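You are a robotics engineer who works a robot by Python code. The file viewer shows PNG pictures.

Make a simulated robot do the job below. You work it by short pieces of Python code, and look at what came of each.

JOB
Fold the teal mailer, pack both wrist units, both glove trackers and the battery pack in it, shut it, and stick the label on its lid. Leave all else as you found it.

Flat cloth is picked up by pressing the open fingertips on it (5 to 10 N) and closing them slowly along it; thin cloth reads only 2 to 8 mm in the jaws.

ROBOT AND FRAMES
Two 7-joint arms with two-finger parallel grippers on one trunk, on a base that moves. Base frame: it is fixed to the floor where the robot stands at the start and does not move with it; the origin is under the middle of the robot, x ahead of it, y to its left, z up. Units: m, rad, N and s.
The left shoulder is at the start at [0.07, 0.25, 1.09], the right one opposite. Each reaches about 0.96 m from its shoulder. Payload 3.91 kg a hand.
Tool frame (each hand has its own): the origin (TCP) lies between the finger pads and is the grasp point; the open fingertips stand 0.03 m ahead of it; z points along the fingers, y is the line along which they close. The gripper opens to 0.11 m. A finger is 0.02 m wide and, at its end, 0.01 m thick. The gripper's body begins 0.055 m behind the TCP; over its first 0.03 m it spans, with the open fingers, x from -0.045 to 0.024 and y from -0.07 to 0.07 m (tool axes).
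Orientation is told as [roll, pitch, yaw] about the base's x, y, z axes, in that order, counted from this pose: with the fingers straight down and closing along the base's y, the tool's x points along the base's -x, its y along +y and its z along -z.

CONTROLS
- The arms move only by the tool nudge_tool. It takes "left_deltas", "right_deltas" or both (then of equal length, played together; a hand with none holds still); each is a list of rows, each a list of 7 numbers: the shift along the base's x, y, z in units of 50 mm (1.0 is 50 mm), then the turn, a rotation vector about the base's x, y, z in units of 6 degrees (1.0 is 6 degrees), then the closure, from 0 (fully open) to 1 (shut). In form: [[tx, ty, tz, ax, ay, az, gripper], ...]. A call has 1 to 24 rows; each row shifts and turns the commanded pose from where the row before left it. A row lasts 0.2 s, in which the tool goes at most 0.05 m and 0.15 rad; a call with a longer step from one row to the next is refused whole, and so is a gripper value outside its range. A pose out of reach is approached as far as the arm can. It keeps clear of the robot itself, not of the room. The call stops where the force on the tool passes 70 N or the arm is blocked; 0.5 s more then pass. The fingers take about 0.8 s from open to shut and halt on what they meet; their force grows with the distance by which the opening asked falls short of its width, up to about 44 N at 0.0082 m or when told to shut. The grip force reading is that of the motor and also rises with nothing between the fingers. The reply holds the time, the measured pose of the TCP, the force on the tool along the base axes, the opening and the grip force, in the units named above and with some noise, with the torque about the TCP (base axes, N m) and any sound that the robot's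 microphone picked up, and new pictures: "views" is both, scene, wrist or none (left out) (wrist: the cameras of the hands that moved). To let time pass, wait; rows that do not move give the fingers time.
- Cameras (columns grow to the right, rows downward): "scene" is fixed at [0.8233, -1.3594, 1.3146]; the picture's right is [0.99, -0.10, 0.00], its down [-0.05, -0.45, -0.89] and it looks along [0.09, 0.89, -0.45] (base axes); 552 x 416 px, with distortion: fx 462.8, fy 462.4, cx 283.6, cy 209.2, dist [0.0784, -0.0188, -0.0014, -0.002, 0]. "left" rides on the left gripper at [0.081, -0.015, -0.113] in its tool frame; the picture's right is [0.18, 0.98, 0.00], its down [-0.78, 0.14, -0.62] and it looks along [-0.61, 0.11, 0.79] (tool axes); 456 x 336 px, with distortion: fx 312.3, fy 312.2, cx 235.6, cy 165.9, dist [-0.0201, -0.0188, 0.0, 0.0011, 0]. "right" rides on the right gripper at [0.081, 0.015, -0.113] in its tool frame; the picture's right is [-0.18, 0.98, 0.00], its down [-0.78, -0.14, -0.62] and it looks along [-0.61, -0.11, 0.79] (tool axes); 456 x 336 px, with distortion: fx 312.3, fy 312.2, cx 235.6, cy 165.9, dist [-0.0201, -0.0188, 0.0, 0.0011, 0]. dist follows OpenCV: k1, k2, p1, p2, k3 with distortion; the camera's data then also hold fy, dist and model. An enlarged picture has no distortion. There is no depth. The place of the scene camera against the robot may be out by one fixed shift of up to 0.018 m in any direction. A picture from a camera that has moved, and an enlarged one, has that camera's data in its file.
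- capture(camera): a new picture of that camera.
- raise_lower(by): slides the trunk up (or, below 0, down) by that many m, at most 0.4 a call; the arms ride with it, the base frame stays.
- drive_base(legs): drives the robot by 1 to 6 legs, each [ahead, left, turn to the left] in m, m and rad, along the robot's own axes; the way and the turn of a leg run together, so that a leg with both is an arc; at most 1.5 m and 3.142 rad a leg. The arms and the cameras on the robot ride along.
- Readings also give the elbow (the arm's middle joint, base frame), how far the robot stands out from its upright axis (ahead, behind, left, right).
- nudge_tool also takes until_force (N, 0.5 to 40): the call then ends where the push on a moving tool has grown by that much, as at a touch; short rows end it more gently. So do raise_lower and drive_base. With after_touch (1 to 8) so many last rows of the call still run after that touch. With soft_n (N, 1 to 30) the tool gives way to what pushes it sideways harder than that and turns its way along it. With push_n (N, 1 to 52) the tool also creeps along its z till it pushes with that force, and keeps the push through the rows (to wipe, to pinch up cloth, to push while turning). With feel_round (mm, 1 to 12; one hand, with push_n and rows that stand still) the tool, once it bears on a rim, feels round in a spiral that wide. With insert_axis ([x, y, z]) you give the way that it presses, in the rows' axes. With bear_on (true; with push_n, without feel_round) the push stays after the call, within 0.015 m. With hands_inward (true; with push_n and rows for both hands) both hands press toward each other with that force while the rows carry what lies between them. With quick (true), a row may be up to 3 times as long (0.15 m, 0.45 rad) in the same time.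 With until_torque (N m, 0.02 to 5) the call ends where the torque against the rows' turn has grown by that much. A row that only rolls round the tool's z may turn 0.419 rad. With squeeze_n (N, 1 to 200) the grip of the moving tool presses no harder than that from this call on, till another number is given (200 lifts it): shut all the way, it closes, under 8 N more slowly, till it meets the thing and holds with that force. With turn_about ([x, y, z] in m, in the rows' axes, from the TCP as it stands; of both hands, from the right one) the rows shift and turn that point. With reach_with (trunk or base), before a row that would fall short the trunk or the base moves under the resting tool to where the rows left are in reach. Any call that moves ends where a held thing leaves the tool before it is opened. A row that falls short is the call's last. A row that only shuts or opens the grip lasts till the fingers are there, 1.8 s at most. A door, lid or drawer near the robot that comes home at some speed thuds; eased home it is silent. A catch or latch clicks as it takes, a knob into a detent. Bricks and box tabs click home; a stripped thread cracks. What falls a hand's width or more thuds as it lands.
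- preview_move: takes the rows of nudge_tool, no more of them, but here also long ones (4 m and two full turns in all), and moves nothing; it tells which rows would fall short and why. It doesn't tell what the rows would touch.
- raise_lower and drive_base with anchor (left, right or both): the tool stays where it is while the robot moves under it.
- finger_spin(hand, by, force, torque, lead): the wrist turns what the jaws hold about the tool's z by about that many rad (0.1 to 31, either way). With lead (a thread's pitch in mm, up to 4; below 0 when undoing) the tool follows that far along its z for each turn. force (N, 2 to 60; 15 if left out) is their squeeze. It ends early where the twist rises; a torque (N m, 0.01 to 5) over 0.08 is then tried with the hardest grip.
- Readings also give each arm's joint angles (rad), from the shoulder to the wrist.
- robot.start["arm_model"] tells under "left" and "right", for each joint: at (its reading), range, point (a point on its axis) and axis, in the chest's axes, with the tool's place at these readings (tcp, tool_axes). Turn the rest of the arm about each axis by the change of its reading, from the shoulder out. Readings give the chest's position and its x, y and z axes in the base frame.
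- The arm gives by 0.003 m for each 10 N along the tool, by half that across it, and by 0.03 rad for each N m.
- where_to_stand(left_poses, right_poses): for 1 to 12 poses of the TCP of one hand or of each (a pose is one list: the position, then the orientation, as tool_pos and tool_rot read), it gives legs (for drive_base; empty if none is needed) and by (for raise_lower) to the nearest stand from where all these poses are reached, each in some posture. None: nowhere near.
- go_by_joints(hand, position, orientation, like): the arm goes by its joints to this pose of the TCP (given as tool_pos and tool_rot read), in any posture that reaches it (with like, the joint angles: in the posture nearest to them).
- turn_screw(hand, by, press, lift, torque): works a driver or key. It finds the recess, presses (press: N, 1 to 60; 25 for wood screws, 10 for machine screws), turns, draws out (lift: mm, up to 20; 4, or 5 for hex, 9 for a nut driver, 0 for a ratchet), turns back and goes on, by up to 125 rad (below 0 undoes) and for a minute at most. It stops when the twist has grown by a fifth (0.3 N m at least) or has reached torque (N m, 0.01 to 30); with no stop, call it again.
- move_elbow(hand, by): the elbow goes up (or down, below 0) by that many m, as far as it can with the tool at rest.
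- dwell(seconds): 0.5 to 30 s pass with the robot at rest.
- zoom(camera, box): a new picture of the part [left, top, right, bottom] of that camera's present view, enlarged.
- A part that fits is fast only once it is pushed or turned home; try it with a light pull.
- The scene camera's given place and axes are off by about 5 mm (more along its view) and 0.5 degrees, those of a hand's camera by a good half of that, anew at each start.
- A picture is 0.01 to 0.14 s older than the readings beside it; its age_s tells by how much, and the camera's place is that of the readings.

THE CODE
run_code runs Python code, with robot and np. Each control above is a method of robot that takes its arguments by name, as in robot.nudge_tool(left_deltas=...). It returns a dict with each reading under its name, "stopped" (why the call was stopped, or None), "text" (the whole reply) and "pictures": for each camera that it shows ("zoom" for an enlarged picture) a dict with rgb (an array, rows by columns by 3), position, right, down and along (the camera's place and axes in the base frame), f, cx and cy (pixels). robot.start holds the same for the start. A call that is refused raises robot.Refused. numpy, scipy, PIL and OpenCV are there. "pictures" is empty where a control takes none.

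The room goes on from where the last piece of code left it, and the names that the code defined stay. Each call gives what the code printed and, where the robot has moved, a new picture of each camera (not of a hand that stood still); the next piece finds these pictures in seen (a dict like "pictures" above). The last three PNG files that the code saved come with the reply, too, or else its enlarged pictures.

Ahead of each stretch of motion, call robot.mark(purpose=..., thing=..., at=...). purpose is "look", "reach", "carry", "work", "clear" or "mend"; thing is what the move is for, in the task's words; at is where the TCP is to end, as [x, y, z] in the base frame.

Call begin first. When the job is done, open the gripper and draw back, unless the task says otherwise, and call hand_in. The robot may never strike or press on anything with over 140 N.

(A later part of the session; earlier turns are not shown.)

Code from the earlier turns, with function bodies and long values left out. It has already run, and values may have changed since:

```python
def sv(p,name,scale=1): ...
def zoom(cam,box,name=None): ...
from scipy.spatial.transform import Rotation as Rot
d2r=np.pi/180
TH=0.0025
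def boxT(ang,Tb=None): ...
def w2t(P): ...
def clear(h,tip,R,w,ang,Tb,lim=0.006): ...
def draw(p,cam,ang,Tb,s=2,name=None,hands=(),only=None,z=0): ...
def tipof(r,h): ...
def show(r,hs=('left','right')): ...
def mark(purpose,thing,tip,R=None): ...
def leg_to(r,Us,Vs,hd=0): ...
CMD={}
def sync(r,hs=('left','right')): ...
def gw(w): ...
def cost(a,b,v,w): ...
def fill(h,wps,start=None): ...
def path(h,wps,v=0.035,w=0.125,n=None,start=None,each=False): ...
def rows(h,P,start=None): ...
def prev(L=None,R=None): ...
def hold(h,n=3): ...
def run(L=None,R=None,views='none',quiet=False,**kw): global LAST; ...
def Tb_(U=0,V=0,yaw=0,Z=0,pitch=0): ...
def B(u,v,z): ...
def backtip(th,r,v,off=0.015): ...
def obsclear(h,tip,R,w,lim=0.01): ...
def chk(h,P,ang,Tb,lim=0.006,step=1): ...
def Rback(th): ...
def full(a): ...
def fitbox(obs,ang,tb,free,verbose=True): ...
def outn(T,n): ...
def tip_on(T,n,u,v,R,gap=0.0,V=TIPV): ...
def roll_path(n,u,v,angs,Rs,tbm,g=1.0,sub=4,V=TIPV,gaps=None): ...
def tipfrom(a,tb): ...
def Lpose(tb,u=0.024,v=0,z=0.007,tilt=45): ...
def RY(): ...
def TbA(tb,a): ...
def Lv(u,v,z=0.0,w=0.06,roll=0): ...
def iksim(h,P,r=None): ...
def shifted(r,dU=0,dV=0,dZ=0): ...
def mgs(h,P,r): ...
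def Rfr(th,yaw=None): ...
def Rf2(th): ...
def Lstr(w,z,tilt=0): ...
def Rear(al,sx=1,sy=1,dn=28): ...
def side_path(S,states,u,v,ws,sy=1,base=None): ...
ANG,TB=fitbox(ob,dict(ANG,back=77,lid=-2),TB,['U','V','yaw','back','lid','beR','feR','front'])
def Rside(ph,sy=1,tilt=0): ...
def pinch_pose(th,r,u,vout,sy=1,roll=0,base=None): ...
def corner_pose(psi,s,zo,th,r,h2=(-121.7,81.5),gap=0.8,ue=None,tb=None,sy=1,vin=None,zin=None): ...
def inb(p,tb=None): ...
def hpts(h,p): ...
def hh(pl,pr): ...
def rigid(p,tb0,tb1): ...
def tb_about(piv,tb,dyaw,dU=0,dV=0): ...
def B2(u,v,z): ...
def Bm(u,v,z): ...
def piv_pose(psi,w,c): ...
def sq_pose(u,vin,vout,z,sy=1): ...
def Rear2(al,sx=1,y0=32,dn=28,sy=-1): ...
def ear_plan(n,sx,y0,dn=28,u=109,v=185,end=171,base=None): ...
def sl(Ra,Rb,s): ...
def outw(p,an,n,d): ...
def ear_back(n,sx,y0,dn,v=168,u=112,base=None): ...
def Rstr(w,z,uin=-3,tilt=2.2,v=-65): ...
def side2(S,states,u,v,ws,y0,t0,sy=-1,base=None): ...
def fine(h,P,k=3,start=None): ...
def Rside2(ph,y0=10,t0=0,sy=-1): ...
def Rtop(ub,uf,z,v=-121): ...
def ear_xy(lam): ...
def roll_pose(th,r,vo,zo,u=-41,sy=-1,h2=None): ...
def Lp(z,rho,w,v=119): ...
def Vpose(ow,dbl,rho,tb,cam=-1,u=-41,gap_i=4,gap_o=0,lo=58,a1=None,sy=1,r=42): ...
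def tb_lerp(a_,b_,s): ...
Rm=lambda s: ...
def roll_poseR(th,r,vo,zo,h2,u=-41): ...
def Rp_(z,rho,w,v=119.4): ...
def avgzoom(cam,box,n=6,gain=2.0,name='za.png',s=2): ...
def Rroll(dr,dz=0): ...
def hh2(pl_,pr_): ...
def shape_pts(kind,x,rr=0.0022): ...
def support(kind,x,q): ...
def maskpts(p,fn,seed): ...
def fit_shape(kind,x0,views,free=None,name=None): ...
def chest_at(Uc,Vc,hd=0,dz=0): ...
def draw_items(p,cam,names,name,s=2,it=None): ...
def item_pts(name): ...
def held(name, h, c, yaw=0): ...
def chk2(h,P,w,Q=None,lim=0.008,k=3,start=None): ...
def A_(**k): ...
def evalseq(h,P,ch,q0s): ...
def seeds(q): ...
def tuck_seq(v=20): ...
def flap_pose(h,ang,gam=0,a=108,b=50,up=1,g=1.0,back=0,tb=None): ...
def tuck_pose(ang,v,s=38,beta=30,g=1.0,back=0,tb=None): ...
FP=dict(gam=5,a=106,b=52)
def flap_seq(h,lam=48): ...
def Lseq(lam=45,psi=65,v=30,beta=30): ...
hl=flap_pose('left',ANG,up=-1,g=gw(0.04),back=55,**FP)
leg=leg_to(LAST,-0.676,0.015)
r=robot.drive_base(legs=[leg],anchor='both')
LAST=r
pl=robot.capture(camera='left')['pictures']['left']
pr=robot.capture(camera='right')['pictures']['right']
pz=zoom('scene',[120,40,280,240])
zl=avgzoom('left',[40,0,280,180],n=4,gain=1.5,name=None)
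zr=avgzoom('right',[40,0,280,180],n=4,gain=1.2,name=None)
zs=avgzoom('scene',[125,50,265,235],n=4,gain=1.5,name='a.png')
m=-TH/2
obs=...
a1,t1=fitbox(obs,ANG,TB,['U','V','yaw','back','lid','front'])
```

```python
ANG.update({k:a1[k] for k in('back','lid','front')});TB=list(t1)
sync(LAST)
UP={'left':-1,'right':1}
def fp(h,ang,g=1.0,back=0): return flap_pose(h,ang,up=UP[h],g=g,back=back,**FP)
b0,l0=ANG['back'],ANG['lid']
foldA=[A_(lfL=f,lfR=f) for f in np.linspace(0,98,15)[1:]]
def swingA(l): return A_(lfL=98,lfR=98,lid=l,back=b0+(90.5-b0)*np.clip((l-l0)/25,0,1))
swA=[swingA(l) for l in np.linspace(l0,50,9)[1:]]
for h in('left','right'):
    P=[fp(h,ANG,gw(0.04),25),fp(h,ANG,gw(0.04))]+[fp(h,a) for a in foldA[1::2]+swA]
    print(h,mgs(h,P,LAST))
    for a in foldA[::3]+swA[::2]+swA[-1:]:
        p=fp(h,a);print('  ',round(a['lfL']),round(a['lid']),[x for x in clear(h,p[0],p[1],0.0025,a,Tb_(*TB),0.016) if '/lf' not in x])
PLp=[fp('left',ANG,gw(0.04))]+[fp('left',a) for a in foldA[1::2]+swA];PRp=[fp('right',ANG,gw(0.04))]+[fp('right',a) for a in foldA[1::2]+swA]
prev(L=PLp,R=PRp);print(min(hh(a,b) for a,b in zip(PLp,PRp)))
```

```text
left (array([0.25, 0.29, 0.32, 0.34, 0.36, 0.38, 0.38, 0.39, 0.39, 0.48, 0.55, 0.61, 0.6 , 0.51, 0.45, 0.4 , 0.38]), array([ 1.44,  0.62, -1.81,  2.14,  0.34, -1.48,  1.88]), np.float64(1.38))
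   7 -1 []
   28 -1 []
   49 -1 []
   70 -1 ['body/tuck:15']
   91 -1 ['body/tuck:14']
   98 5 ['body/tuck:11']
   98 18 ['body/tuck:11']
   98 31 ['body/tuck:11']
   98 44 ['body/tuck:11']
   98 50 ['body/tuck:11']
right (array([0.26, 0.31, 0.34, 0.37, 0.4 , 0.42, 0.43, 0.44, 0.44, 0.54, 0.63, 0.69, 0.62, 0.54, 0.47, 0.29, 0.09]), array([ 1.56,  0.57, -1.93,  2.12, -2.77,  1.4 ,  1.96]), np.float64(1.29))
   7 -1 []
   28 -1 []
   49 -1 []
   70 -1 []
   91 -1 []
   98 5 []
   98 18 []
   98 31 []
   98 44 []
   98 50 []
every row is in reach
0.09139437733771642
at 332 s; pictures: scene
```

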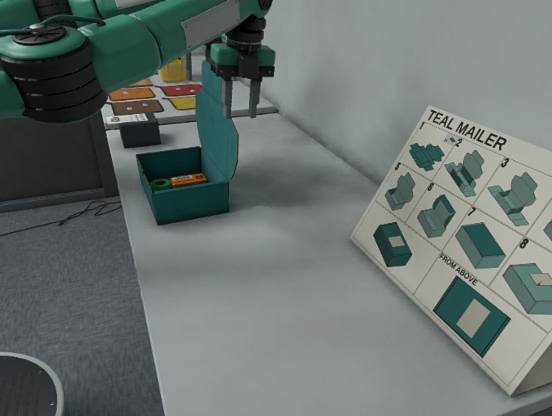

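```python
PL=[fp('left',ANG,gw(0.035),30),fp('left',ANG,gw(0.028),10),fp('left',ANG,gw(0.022))]
PR=[fp('right',ANG,gw(0.035),30),fp('right',ANG,gw(0.028),10),fp('right',ANG,gw(0.022))]
mark('reach','side flaps of the mailer lid',PL[-1][0],PL[-1][1])
r=run(L=PL,R=PR,views='wrist')
for h,P in(('left',PL),('right',PR)): print(h,np.round((tipof(r,h)[0]-P[-1][0])*1e3,1),np.round(Rot.from_matrix(tipof(r,h)[1]@P[-1][1].T).as_rotvec()/d2r,1))
pl=r['pictures']['left'];pr=r['pictures']['right']
draw(pl,'left',ANG,Tb_(*TB),2,'b.png',only=['lfL','base','front','stL'],z=m)
_=draw(pr,'right',ANG,Tb_(*TB),2,'c.png',only=['lfR','base','front','stR'],z=m)
```

```text
>> ['stops so far: 1, the hardest at 71 N']
t 333.5 stopped: None
left tip(T,mm) [ 65.4 189.9 181.6] z [-0.08 -0.09 -0.99] x [-0.03  1.   -0.09] F [-0.4 -0.4  0.9] M [0.03 0.01 0.01] w 0.0218 gf 0.0 q [ 1.52  0.42 -1.32  1.08  1.54 -1.76 -0.89]
right tip(T,mm) [  74.3 -141.   178.4] z [-0.08  0.08 -0.99] x [-0.01  1.    0.08] F [-0.  -0.1 -0.4] M [-0.03 -0.01 -0.01] w 0.022 gf 0.0 q [ 1.54  0.37 -1.36  1.01 -1.58  1.74 -0.93]
left [-1.3  1.   2.3] [ 0.  -0.1 -0.3]
right [-0.2 -2.  -0.9] [-0.1  0.1 -0.3]
at 333 s; pictures: scene, right, left, b.png, c.png
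```

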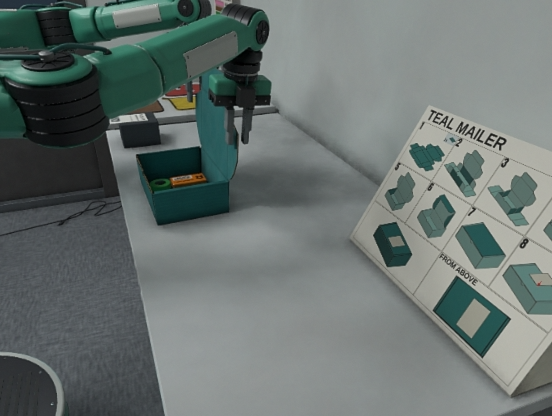

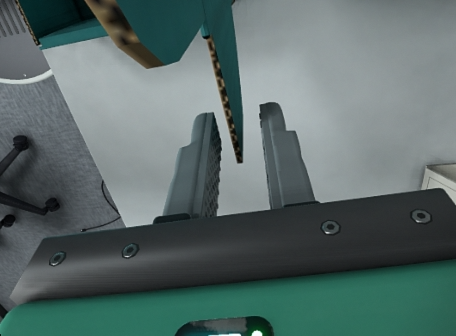

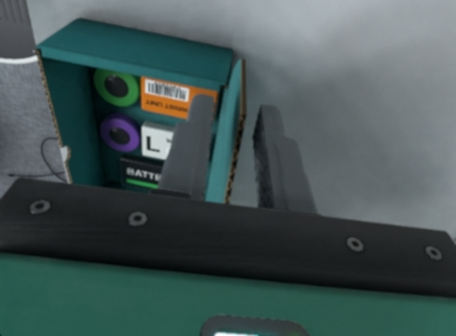

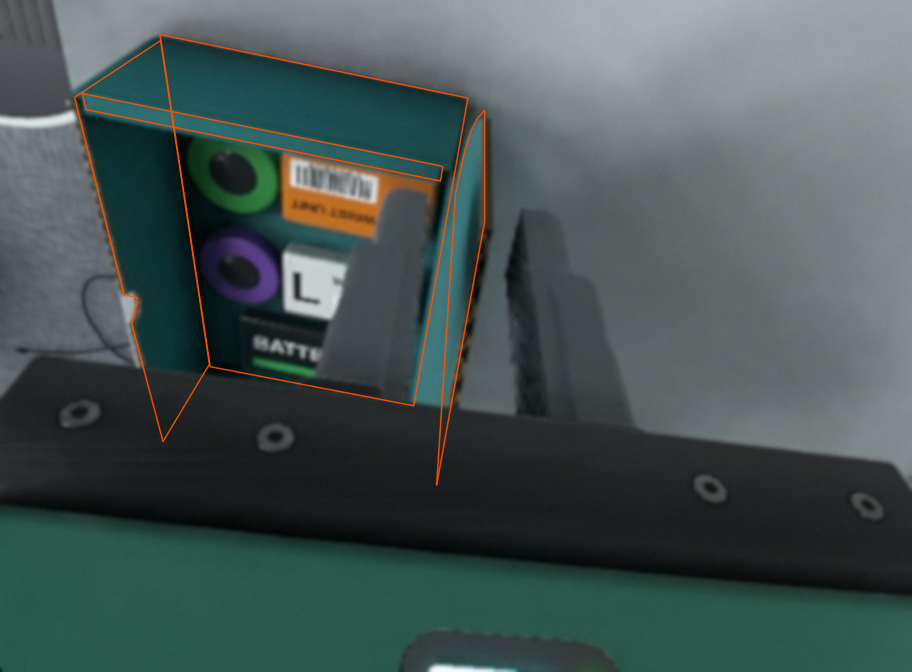

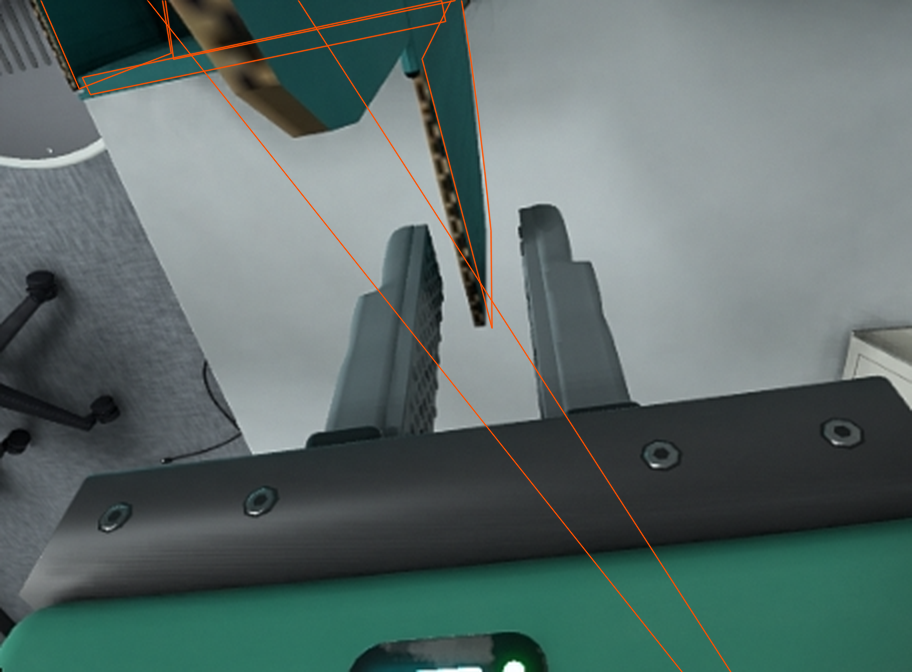

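```python
r=run(L=[(CMD['left'][0],CMD['left'][1],1.0)],R=[(CMD['right'][0],CMD['right'][1],1.0)],squeeze_n=200)
sync(r)
FN={'left':'lfL','right':'lfR'}
def rel(h,n,ang,tb=None):
    M=boxT(ang,Tb_(*(tb or TB)))[n];tip,R,g=CMD[h];return (M[:3,:3].T@(tip-M[:3,3]),M[:3,:3].T@R)
def onp(n,rl,ang,g=1.0,back=0,tb=None):
    M=boxT(ang,Tb_(*(tb or TB)))[n];R=M[:3,:3]@rl[1];return (M[:3,:3]@rl[0]+M[:3,3]-R[:,2]*back/1e3,R,g)
REL={h:rel(h,FN[h],ANG) for h in FN}
for h in FN: print(h,np.round(REL[h][0]*1e3,1),np.round(REL[h][1],3).tolist())
```

```text
>> ['stops so far: 1, the hardest at 71 N']
t 334.1 stopped: None
left tip(T,mm) [ 65.4 190.3 181.4] z [-0.08 -0.09 -0.99] x [-0.03  1.   -0.09] F [1.  0.5 0.4] M [ 0.04 -0.14  0.05] w 0.0018 gf 44.4 q [ 1.52  0.42 -1.32  1.08  1.54 -1.76 -0.89]
right tip(T,mm) [  74.5 -141.3  178.3] z [-0.08  0.08 -0.99] x [-0.01  1.    0.08] F [ 0.3 -0.2 -0.8] M [-0.02 -0.05 -0.02] w 0.0019 gf 44.0 q [ 1.54  0.37 -1.36  1.01 -1.58  1.74 -0.94]
left meanF [ 0.28 -0.34  0.35]
right meanF [ 0.14  0.4  -0.05]
left [262.5 165.4   0.2] [[-0.088, 0.001, -0.996], [0.996, -0.001, -0.088], [-0.001, -1.0, -0.001]]
right [ 259.5 -166.3   -1.4] [[0.086, -0.002, -0.996], [0.996, -0.005, 0.086], [-0.005, -1.0, 0.001]]
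at 334 s; pictures: scene, right, left
```

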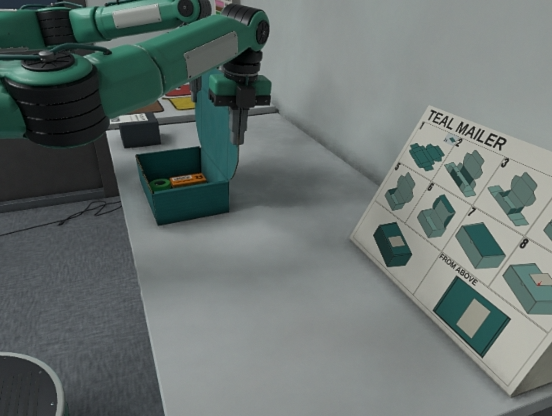

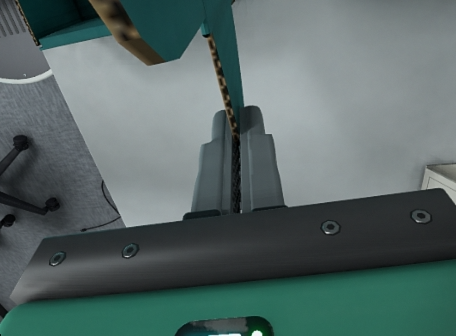

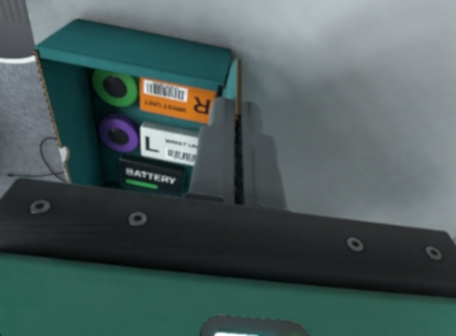

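```python
for h in FN: REL[h][0][2]=-TH/2
foldA=[A_(lfL=f,lfR=f) for f in np.linspace(0,98,17)[1:]]
PL=[onp('lfL',REL['left'],a) for a in foldA];PR=[onp('lfR',REL['right'],a) for a in foldA]
mark('work','side flaps of the mailer lid',PL[-1][0],PL[-1][1])
r=run(L=PL,R=PR,views='wrist')
for h,P in(('left',PL),('right',PR)): print(h,np.round((tipof(r,h)[0]-P[-1][0])*1e3,1),np.round(Rot.from_matrix(tipof(r,h)[1]@P[-1][1].T).as_rotvec()/d2r,1))
pl=r['pictures']['left'];pr=r['pictures']['right']
draw(pl,'left',foldA[-1],Tb_(*TB),2,'b.png',only=['lfL','base','front','stL','back'],z=m)
_=draw(pr,'right',foldA[-1],Tb_(*TB),2,'c.png',only=['lfR','base','front','stR'],z=m)
pz=zoom('scene',[120,40,280,240])
_=draw(pz,'scene',foldA[-1],Tb_(*TB),2,'a.png',only=['lid','tuck','lfR','lfL','back','owR','front','stL'])
```

```text
>> ['stops so far: 1, the hardest at 71 N']
t 337.7 stopped: None
left tip(T,mm) [ 15.7 127.4 185.4] z [ 0.01  0.02 -1.  ] x [-0.99 -0.17 -0.01] F [1.  4.2 4.5] M [-0.06  0.11  0.18] w 0.0018 gf 44.3 q [ 1.52  0.4  -1.34  1.34  1.45 -1.77  1.09]
right tip(T,mm) [ 19.2 -81.5 182.5] z [ 0.01 -0.01 -1.  ] x [ 0.99 -0.12  0.01] F [-0.1 -4.7 -2.7] M [ 0.05 -0.15 -0.13] w 0.0019 gf 44.5 q [ 1.54  0.37 -1.38  1.31 -1.66  1.74  1.06]
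left [ 0.2 -0.9 -0.2] [ 0.2 -0.1  0.4]
right [-0.2 -0.8 -0.2] [-0.2 -0.1 -0.1]
at 338 s; pictures: scene, right, left, b.png, c.png, a.png
```

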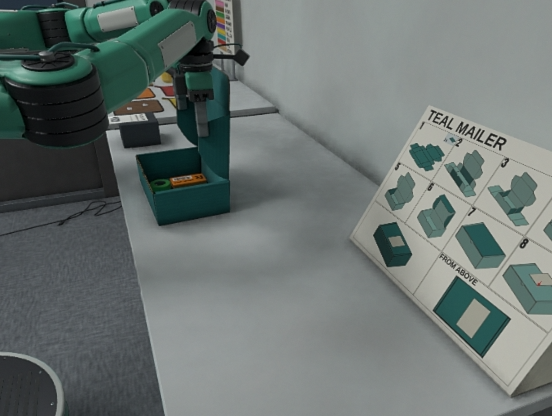

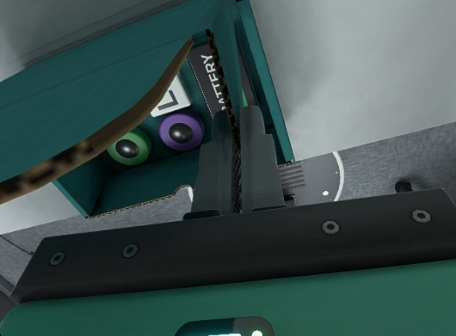

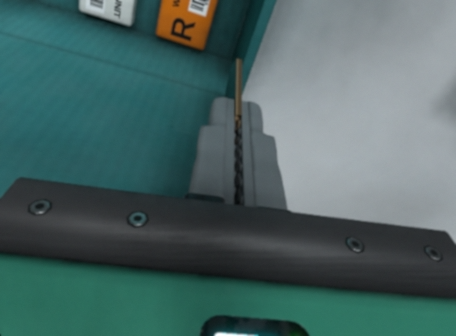

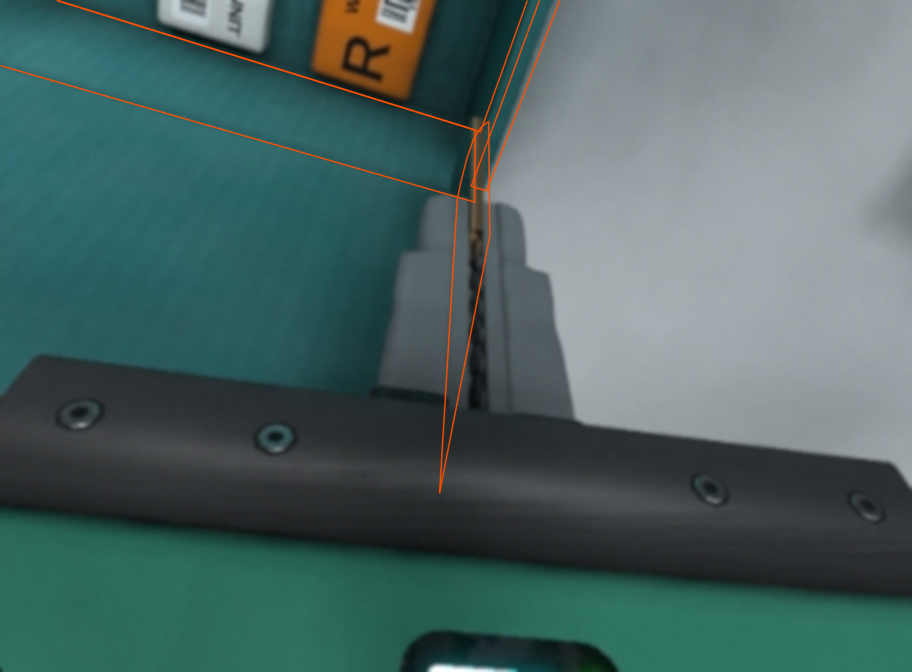

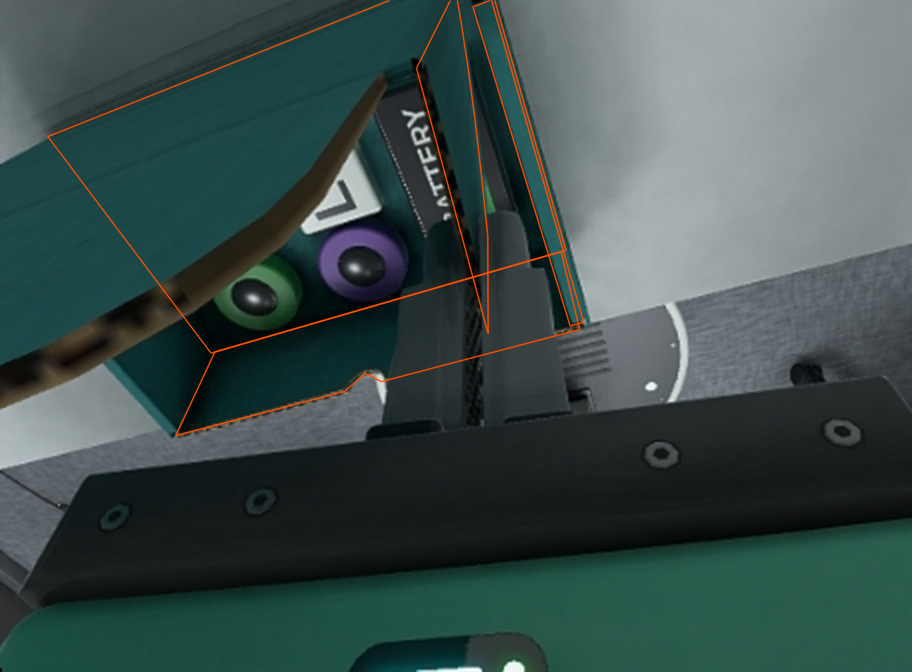

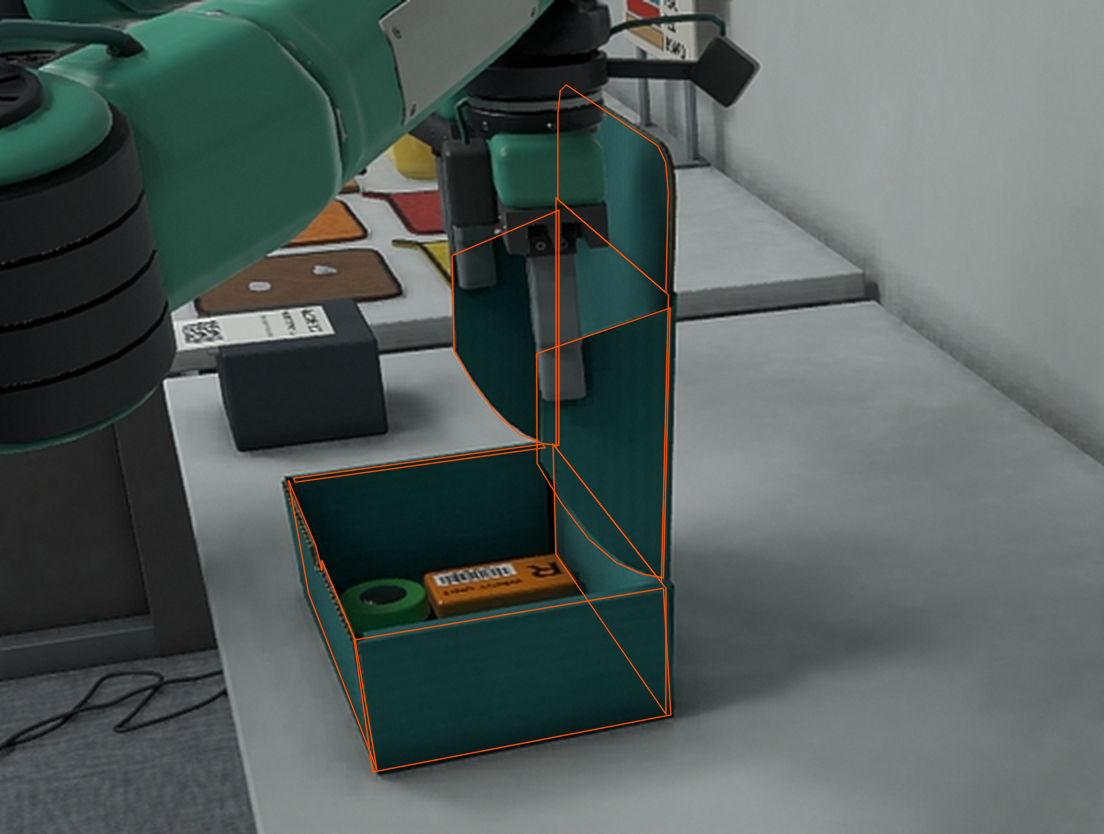

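```python
def swingA(l): return A_(lfL=98,lfR=98,lid=l,back=b0+(90.5-b0)*np.clip((l-l0)/25,0,1))
swA=[swingA(l) for l in np.linspace(l0,26,8)[1:]]
PL=[onp('lfL',REL['left'],a) for a in swA];PR=[onp('lfR',REL['right'],a) for a in swA]
mark('work','mailer lid',PL[-1][0],PL[-1][1])
r=run(L=PL,R=PR,views='wrist')
for h,P in(('left',PL),('right',PR)): print(h,np.round((tipof(r,h)[0]-P[-1][0])*1e3,1),np.round(Rot.from_matrix(tipof(r,h)[1]@P[-1][1].T).as_rotvec()/d2r,1))
pl=r['pictures']['left'];pr=r['pictures']['right']
draw(pl,'left',swA[-1],Tb_(*TB),2,'b.png',only=['lfL','base','stL','back'],z=m)
_=draw(pr,'right',swA[-1],Tb_(*TB),2,'c.png',only=['lfR','base','front','stR'],z=m)
pz=zoom('scene',[120,40,280,240])
_=draw(pz,'scene',swA[-1],Tb_(*TB),2,'a.png',only=['lid','tuck','lfR','lfL','back','owR','front','stL'])
```

```text
>> ['stops so far: 1, the hardest at 71 N']
t 339.5 stopped: None
left tip(T,mm) [-39.7 124.6 147.5] z [ 0.52  0.02 -0.85] x [-0.84 -0.16 -0.52] F [0.8 3.6 3.9] M [-0.05 -0.12  0.07] w 0.0018 gf 44.3 q [ 1.43  0.6  -1.44  1.96  0.93 -1.55  1.49]
right tip(T,mm) [-35.8 -82.  145.3] z [ 0.52 -0.   -0.85] x [ 0.84 -0.13  0.52] F [ 0.2 -5.5 -1.8] M [ 0.13  0.03 -0.14] w 0.0019 gf 43.4 q [ 1.45  0.58 -1.48  1.93 -2.2   1.51  1.48]
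left [ 1.1 -2.3  0.7] [-0.3 -0.1  0. ]
right [-0.5  0.   1.6] [-0.  -0.2 -0.3]
at 340 s; pictures: scene, right, left, b.png, c.png, a.png
```

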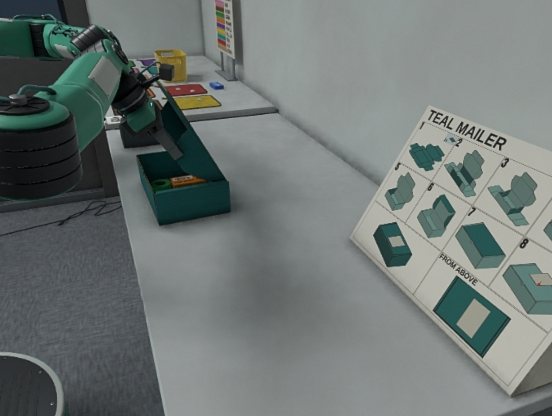

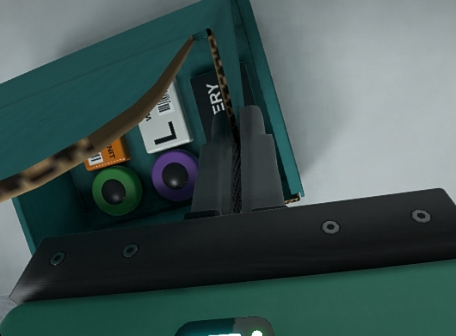

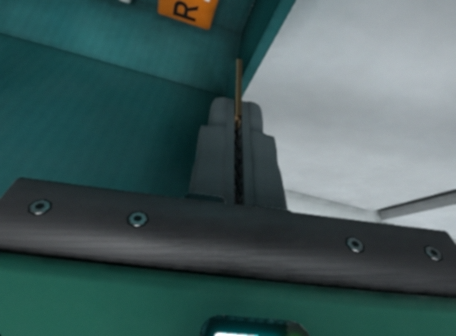

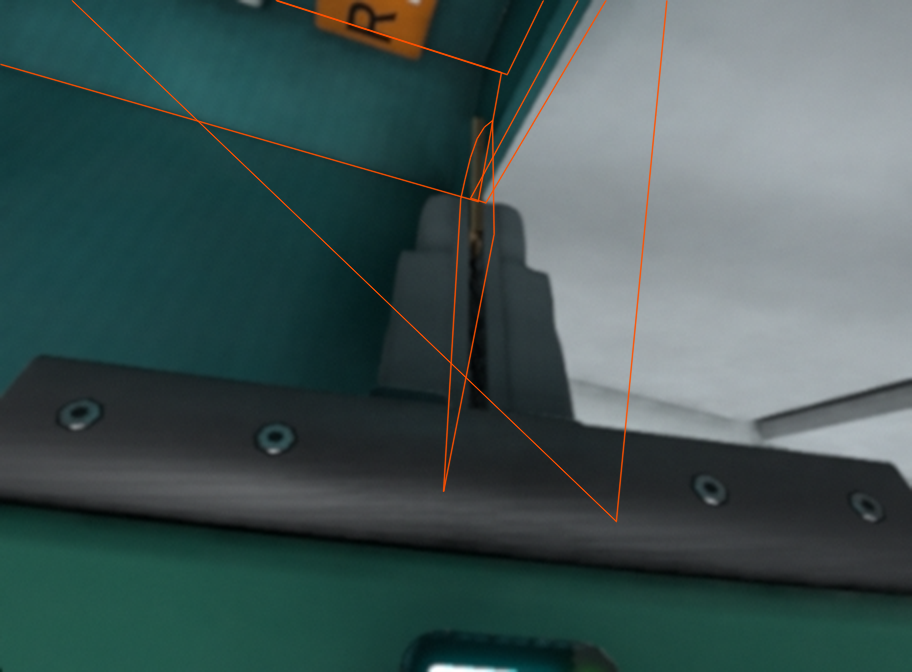

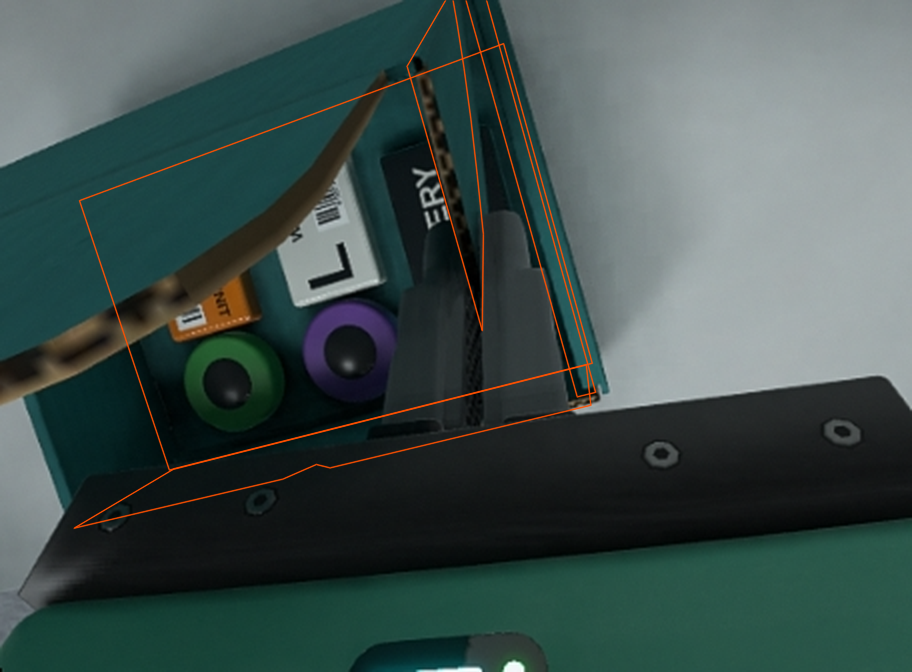

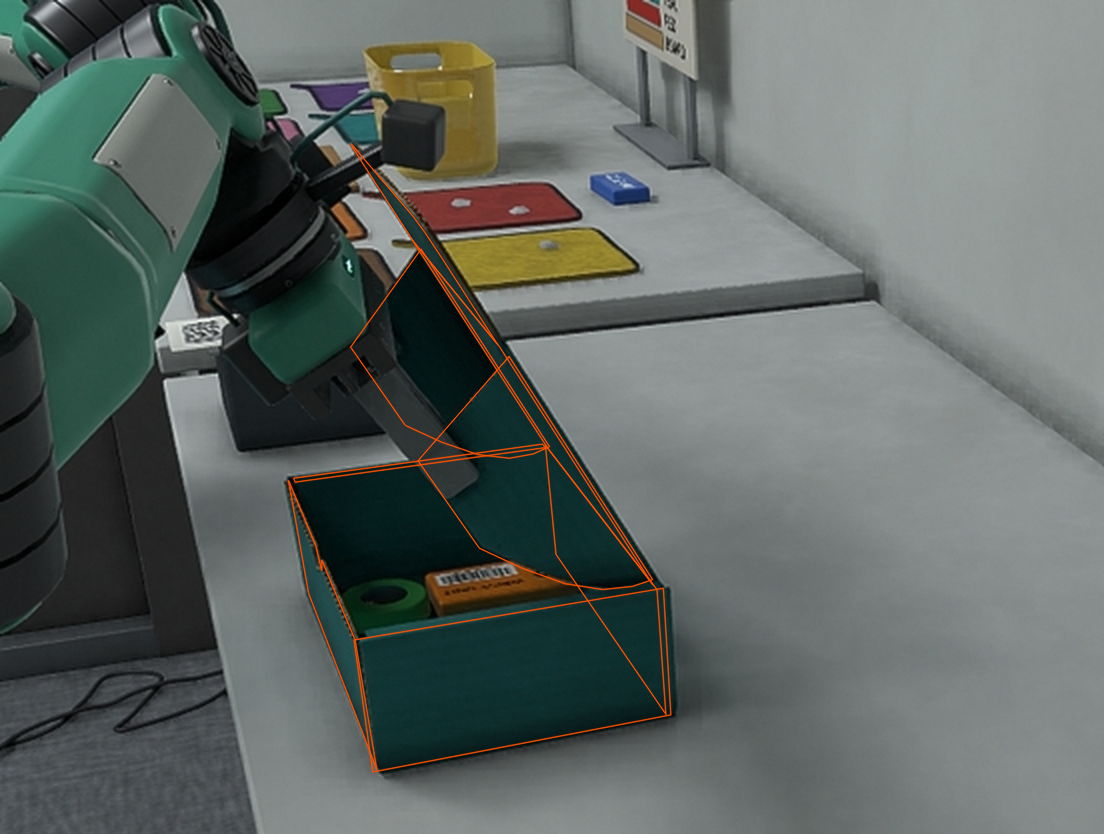

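```python
swA=[swingA(l) for l in np.linspace(26,48,7)[1:]]
PL=[onp('lfL',REL['left'],a) for a in swA];PR=[onp('lfR',REL['right'],a) for a in swA]
kw=dict(left_deltas=rows('left',PL),right_deltas=rows('right',PR))
tx=robot.preview_move(**kw)['text'];print(tx)
if 'every row is in reach' in tx:
    mark('work','mailer lid',PL[-1][0],PL[-1][1])
    r=run(L=PL,R=PR,views='wrist')
    for h,P in(('left',PL),('right',PR)): print(h,np.round((tipof(r,h)[0]-P[-1][0])*1e3,1),np.round(Rot.from_matrix(tipof(r,h)[1]@P[-1][1].T).as_rotvec()/d2r,1))
    pl=r['pictures']['left'];pr=r['pictures']['right']
    draw(pl,'left',swA[-1],Tb_(*TB),2,'b.png',only=['lfL','stL','back'],z=m)
    _=draw(pr,'right',swA[-1],Tb_(*TB),2,'c.png',only=['lfR','base','front','stR'],z=m)
    zs=avgzoom('scene',[110,100,260,235],n=4,gain=1.6,name=None)
    _=draw(zs,'scene',swA[-1],Tb_(*TB),2,'a.png',only=['lid','tuck','owR','front'])
```

```text
every row is in reach
  >> ['stops so far: 1, the hardest at 71 N']
t 341.2 stopped: None
left tip(T,mm) [-62.7 124.8 105.8] z [ 0.81  0.04 -0.59] x [-0.58 -0.16 -0.8 ] F [1.7 2.7 5.8] M [-0.08 -0.13 -0.01] w 0.0018 gf 44.5 q [ 1.31  0.63 -1.62  2.15  0.33 -1.53  1.75]
right tip(T,mm) [-55.4 -84.2 104.3] z [ 0.81  0.01 -0.59] x [ 0.58 -0.13  0.8 ] F [ 0.6 -3.8 -2.5] M [ 0.18 -0.22 -0.06] w 0.0019 gf 43.2 q [ 1.32  0.62 -1.64  2.12 -2.81  1.48  1.74]
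left [-1.5 -1.7  0.1] [-0.2 -0.6  0.4]
right [-0.8 -1.8  1.3] [ 0.1 -0.6 -0.3]
at 341 s; pictures: scene, right, left, b.png, c.png, a.png
```

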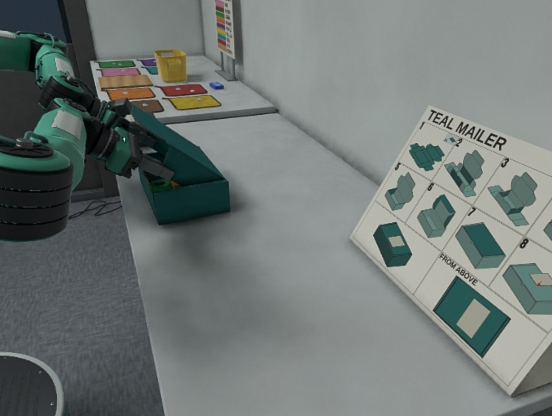

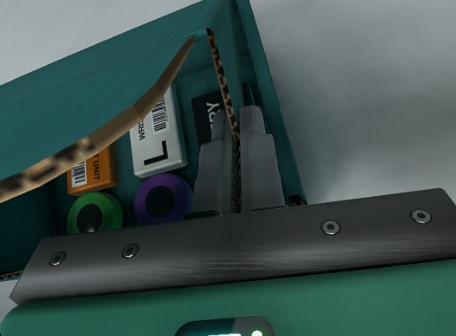

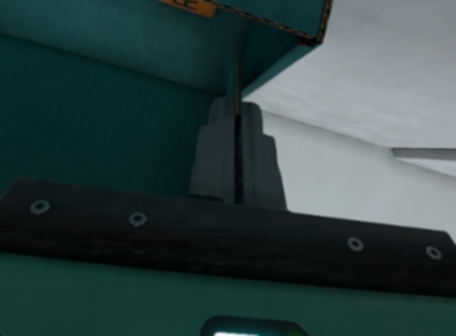

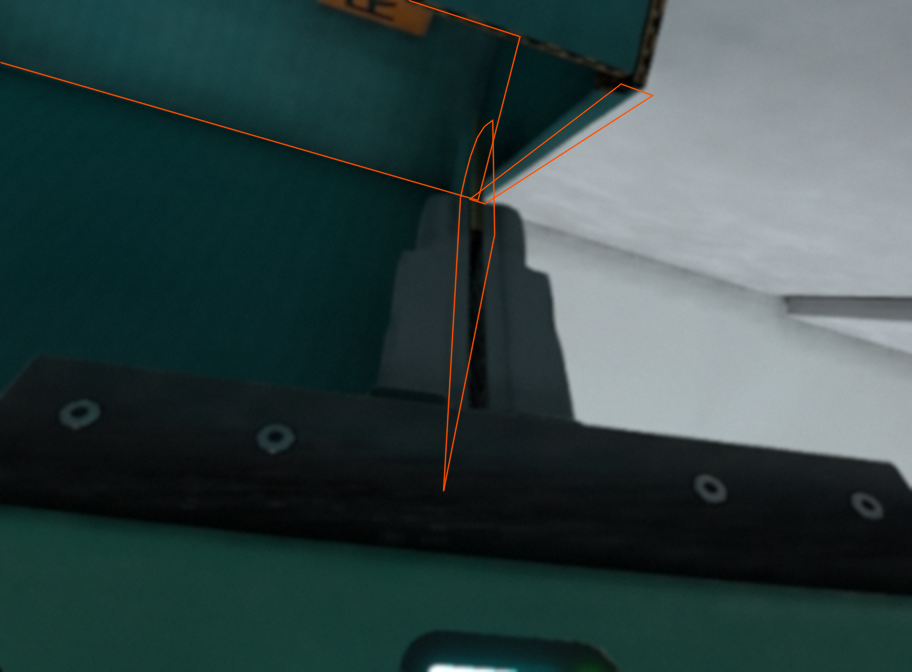

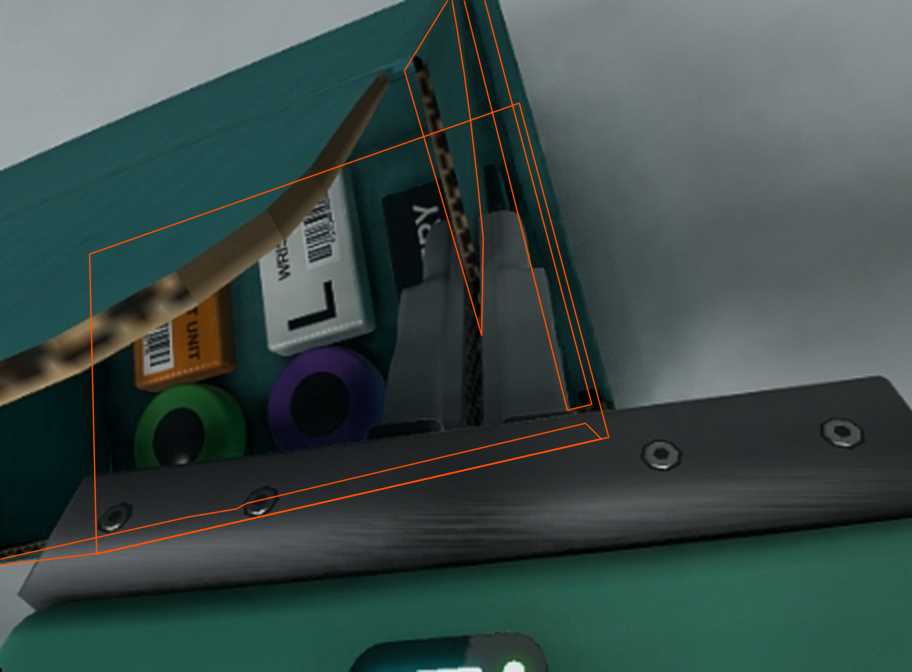

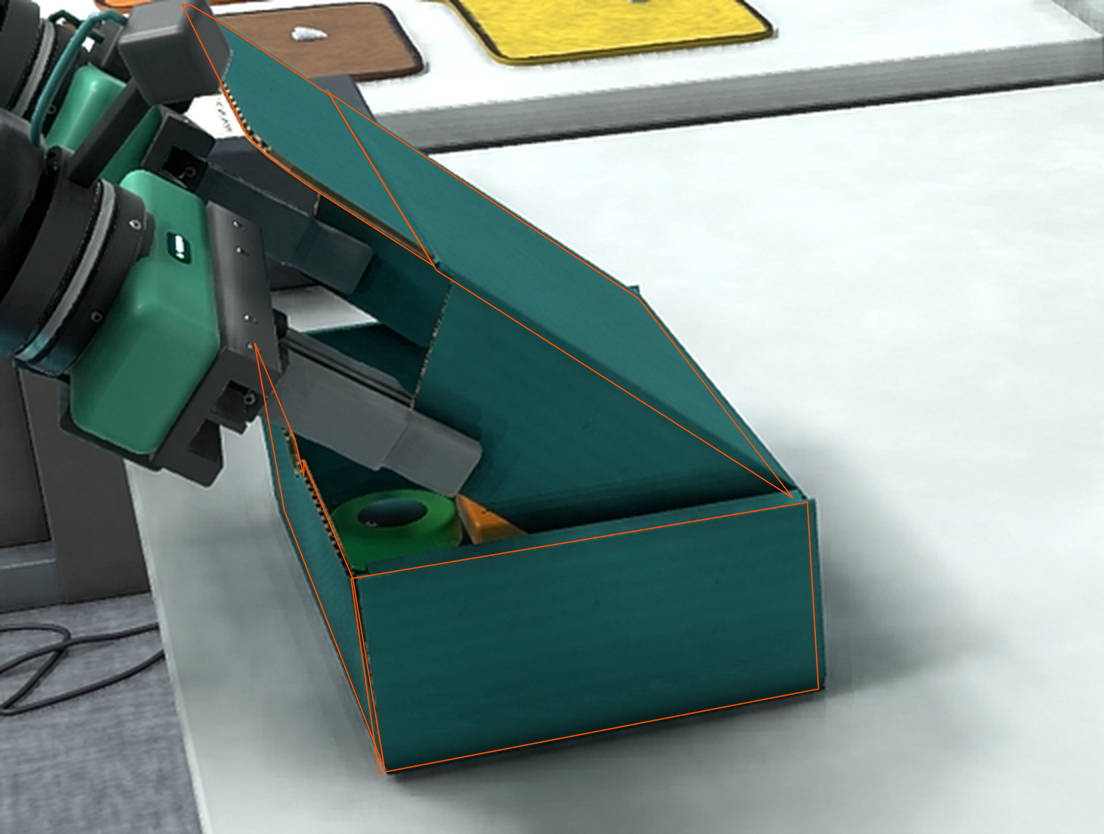

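```python
AS=swA[-1]
obs=[('scene',zs,2,(386,773),'owR',-80.6,-122,-TH),('scene',zs,2,(824,689),'owR',80.6,-122,-TH),('scene',zs,2,(817,499),'owR',80.6,-199,-TH),('scene',zs,2,(436,264),'lid',310,-110,-TH),('scene',zs,2,(416,407),'lfR',279.5,-178.4,-TH),('scene',zs,2,(794,491),'lid',154.5,-112,-TH)]
a1,t1=fitbox(obs,AS,TB,['U','V','lid'])
TB[0]+=0.0015
ANG=dict(AS);ANG['lfL']=89
c=CMD['left'];ax=-c[1][:,2]
vdir=Tb_(*TB)[:3,1]
tp=tuck_pose(ANG,30,beta=20,g=gw(0.04),back=55)
T=boxT(ANG,Tb_(*TB));Ml=T['lid']
def lidp(a,b,v): return (Ml@np.array([(154.5+a)/1e3,v/1e3,b/1e3-TH/2,1]))[:3]
PL0=[(c[0]+vdir*0.003,c[1],gw(0.014))]
PL=PL0+path('left',[(c[0]+vdir*0.004+ax*0.04,c[1],gw(0.016)),(lidp(205,48,90),sl(c[1],tp[1],0.4),gw(0.025)),(lidp(243,22,62),sl(c[1],tp[1],0.8),gw(0.04)),tp],start=PL0[-1],v=0.03,w=0.135)
chk2('left',PL,None,None,0.014)
print(len(PL),min(hh(a,(CMD['right'][0],CMD['right'][1],1.0)) for a in PL))
P2=[tuck_pose(ANG,30,beta=20,g=gw(0.03))]+[tuck_pose(A_(tuck=t),30,beta=20) for t in np.linspace(8,68,7)]
print(mgs('left',PL+P2,LAST));prev(L=PL+P2)
for t in(0,30,68):
    p=tuck_pose(A_(tuck=t),30,beta=20);print(t,inb(p[0]),[x for x in clear('left',p[0],p[1],0.0025,A_(tuck=t),Tb_(*TB),0.03) if '/tuck' not in x],hh(p,CMD['right']))
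```

```text
{'U': -0.0192, 'V': 0.026, 'lid': 48.5} res mm [-0.1 -0.1  0.1 -0.1 -1.4  0.3  2.3 -1.1 -5.1 18.   2.4 -1.2]
left {'tip+/lfL': (np.float64(-1.2), 0.0), 'fin+/lfL': (np.float64(-0.7), 0.3), 'tip-/lfL': (np.float64(6.8), 0.0), 'fin-/lfL': (np.float64(7.2), 0.0), 'body/tuck': (np.float64(13.5), 0.0), 'tip+/tuck': (np.float64(5.6), 10.7)}
 margins [0.38 0.3  0.25 0.22 0.2  0.17 0.15 0.13 0.12 0.11 0.11 0.11 0.11 0.13 0.16 0.18] q [ 1.77  0.71 -1.71  2.33  0.78 -1.2   0.13] min|q6| 1.2
16 0.09385724294243541
(array([0.38, 0.3 , 0.25, 0.22, 0.2 , 0.17, 0.15, 0.13, 0.12, 0.11, 0.11, 0.11, 0.11, 0.13, 0.16, 0.18, 0.31, 0.26, 0.22, 0.22, 0.25, 0.32, 0.41,
       0.52]), array([ 1.07,  0.59, -1.84,  1.99, -1.16, -1.36,  0.26]), np.float64(1.14))
every row is in reach
0 [-66.1  30.  202. ] [] 0.07597923536620718
30 [-74.9  30.  184.4] [] 0.07268934744979845
68 [-71.6  30.  159.8] ['body/front:29'] 0.07264213517061154
at 341 s; pictures: scene
```

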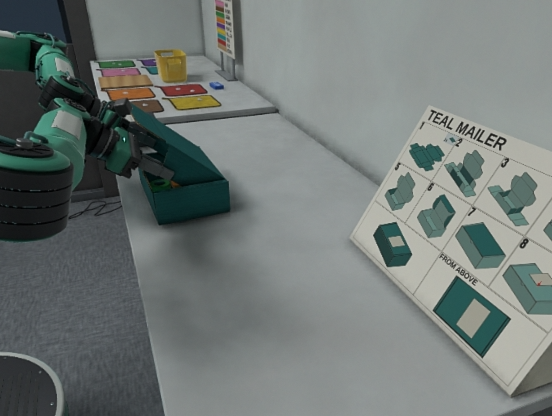

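```python
tp=tuck_pose(ANG,30,beta=20,g=gw(0.04),back=56)
PL=PL0+path('left',[(c[0]+vdir*0.005+ax*0.04,c[1],gw(0.016)),(lidp(212,52,90),sl(c[1],tp[1],0.4),gw(0.022)),(lidp(249,26,64),sl(c[1],tp[1],0.8),gw(0.035)),tp],start=PL0[-1],v=0.03,w=0.135)
chk2('left',PL,None,None,0.014)
mark('reach','tuck of the mailer lid',tp[0],tp[1])
r=run(L=PL,views='both')
pl=r['pictures']['left']
draw(pl,'left',ANG,Tb_(*TB),2,'b.png',only=['tuck','lid','lfL','front'],z=m)
zs=avgzoom('scene',[110,100,260,235],n=4,gain=1.6,name=None)
_=draw(zs,'scene',ANG,Tb_(*TB),2,'a.png',only=['lid','tuck','owR','front'],z=-TH)
```

```text
left {'tip+/lfL': (np.float64(-1.2), 0.0), 'fin+/lfL': (np.float64(-0.7), 0.3), 'tip-/lfL': (np.float64(6.8), 0.0), 'fin-/lfL': (np.float64(7.2), 0.0), 'body/tuck': (np.float64(13.5), 0.0)}
 margins [0.38 0.3  0.25 0.22 0.19 0.16 0.13 0.1  0.1  0.09 0.09 0.09 0.09 0.11 0.15 0.18] q [ 1.77  0.71 -1.71  2.33  0.78 -1.2   0.13] min|q6| 1.2
  >> ['stops so far: 1, the hardest at 71 N']
t 345.1 stopped: None
left tip(T,mm) [-126.    68.6  236.4] z [ 0.71 -0.33 -0.62] x [ 0.23  0.95 -0.23] F [-0.3 -0.1 -0.7] M [ 0.01 -0.03  0.  ] w 0.0395 gf 0.0 q [ 1.93  0.68 -1.88  2.34  0.78 -1.11  0.25]
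right tip(T,mm) [-56.4 -83.2 103.7] z [ 0.8   0.01 -0.6 ] x [ 0.59 -0.13  0.79] F [-0.8 -1.1  0.5] M [0.06 0.24 0.16] w 0.0019 gf 44.0 q [ 1.32  0.62 -1.64  2.12 -2.79  1.48  1.73]
at 345 s; pictures: scene, left, b.png, a.png
```

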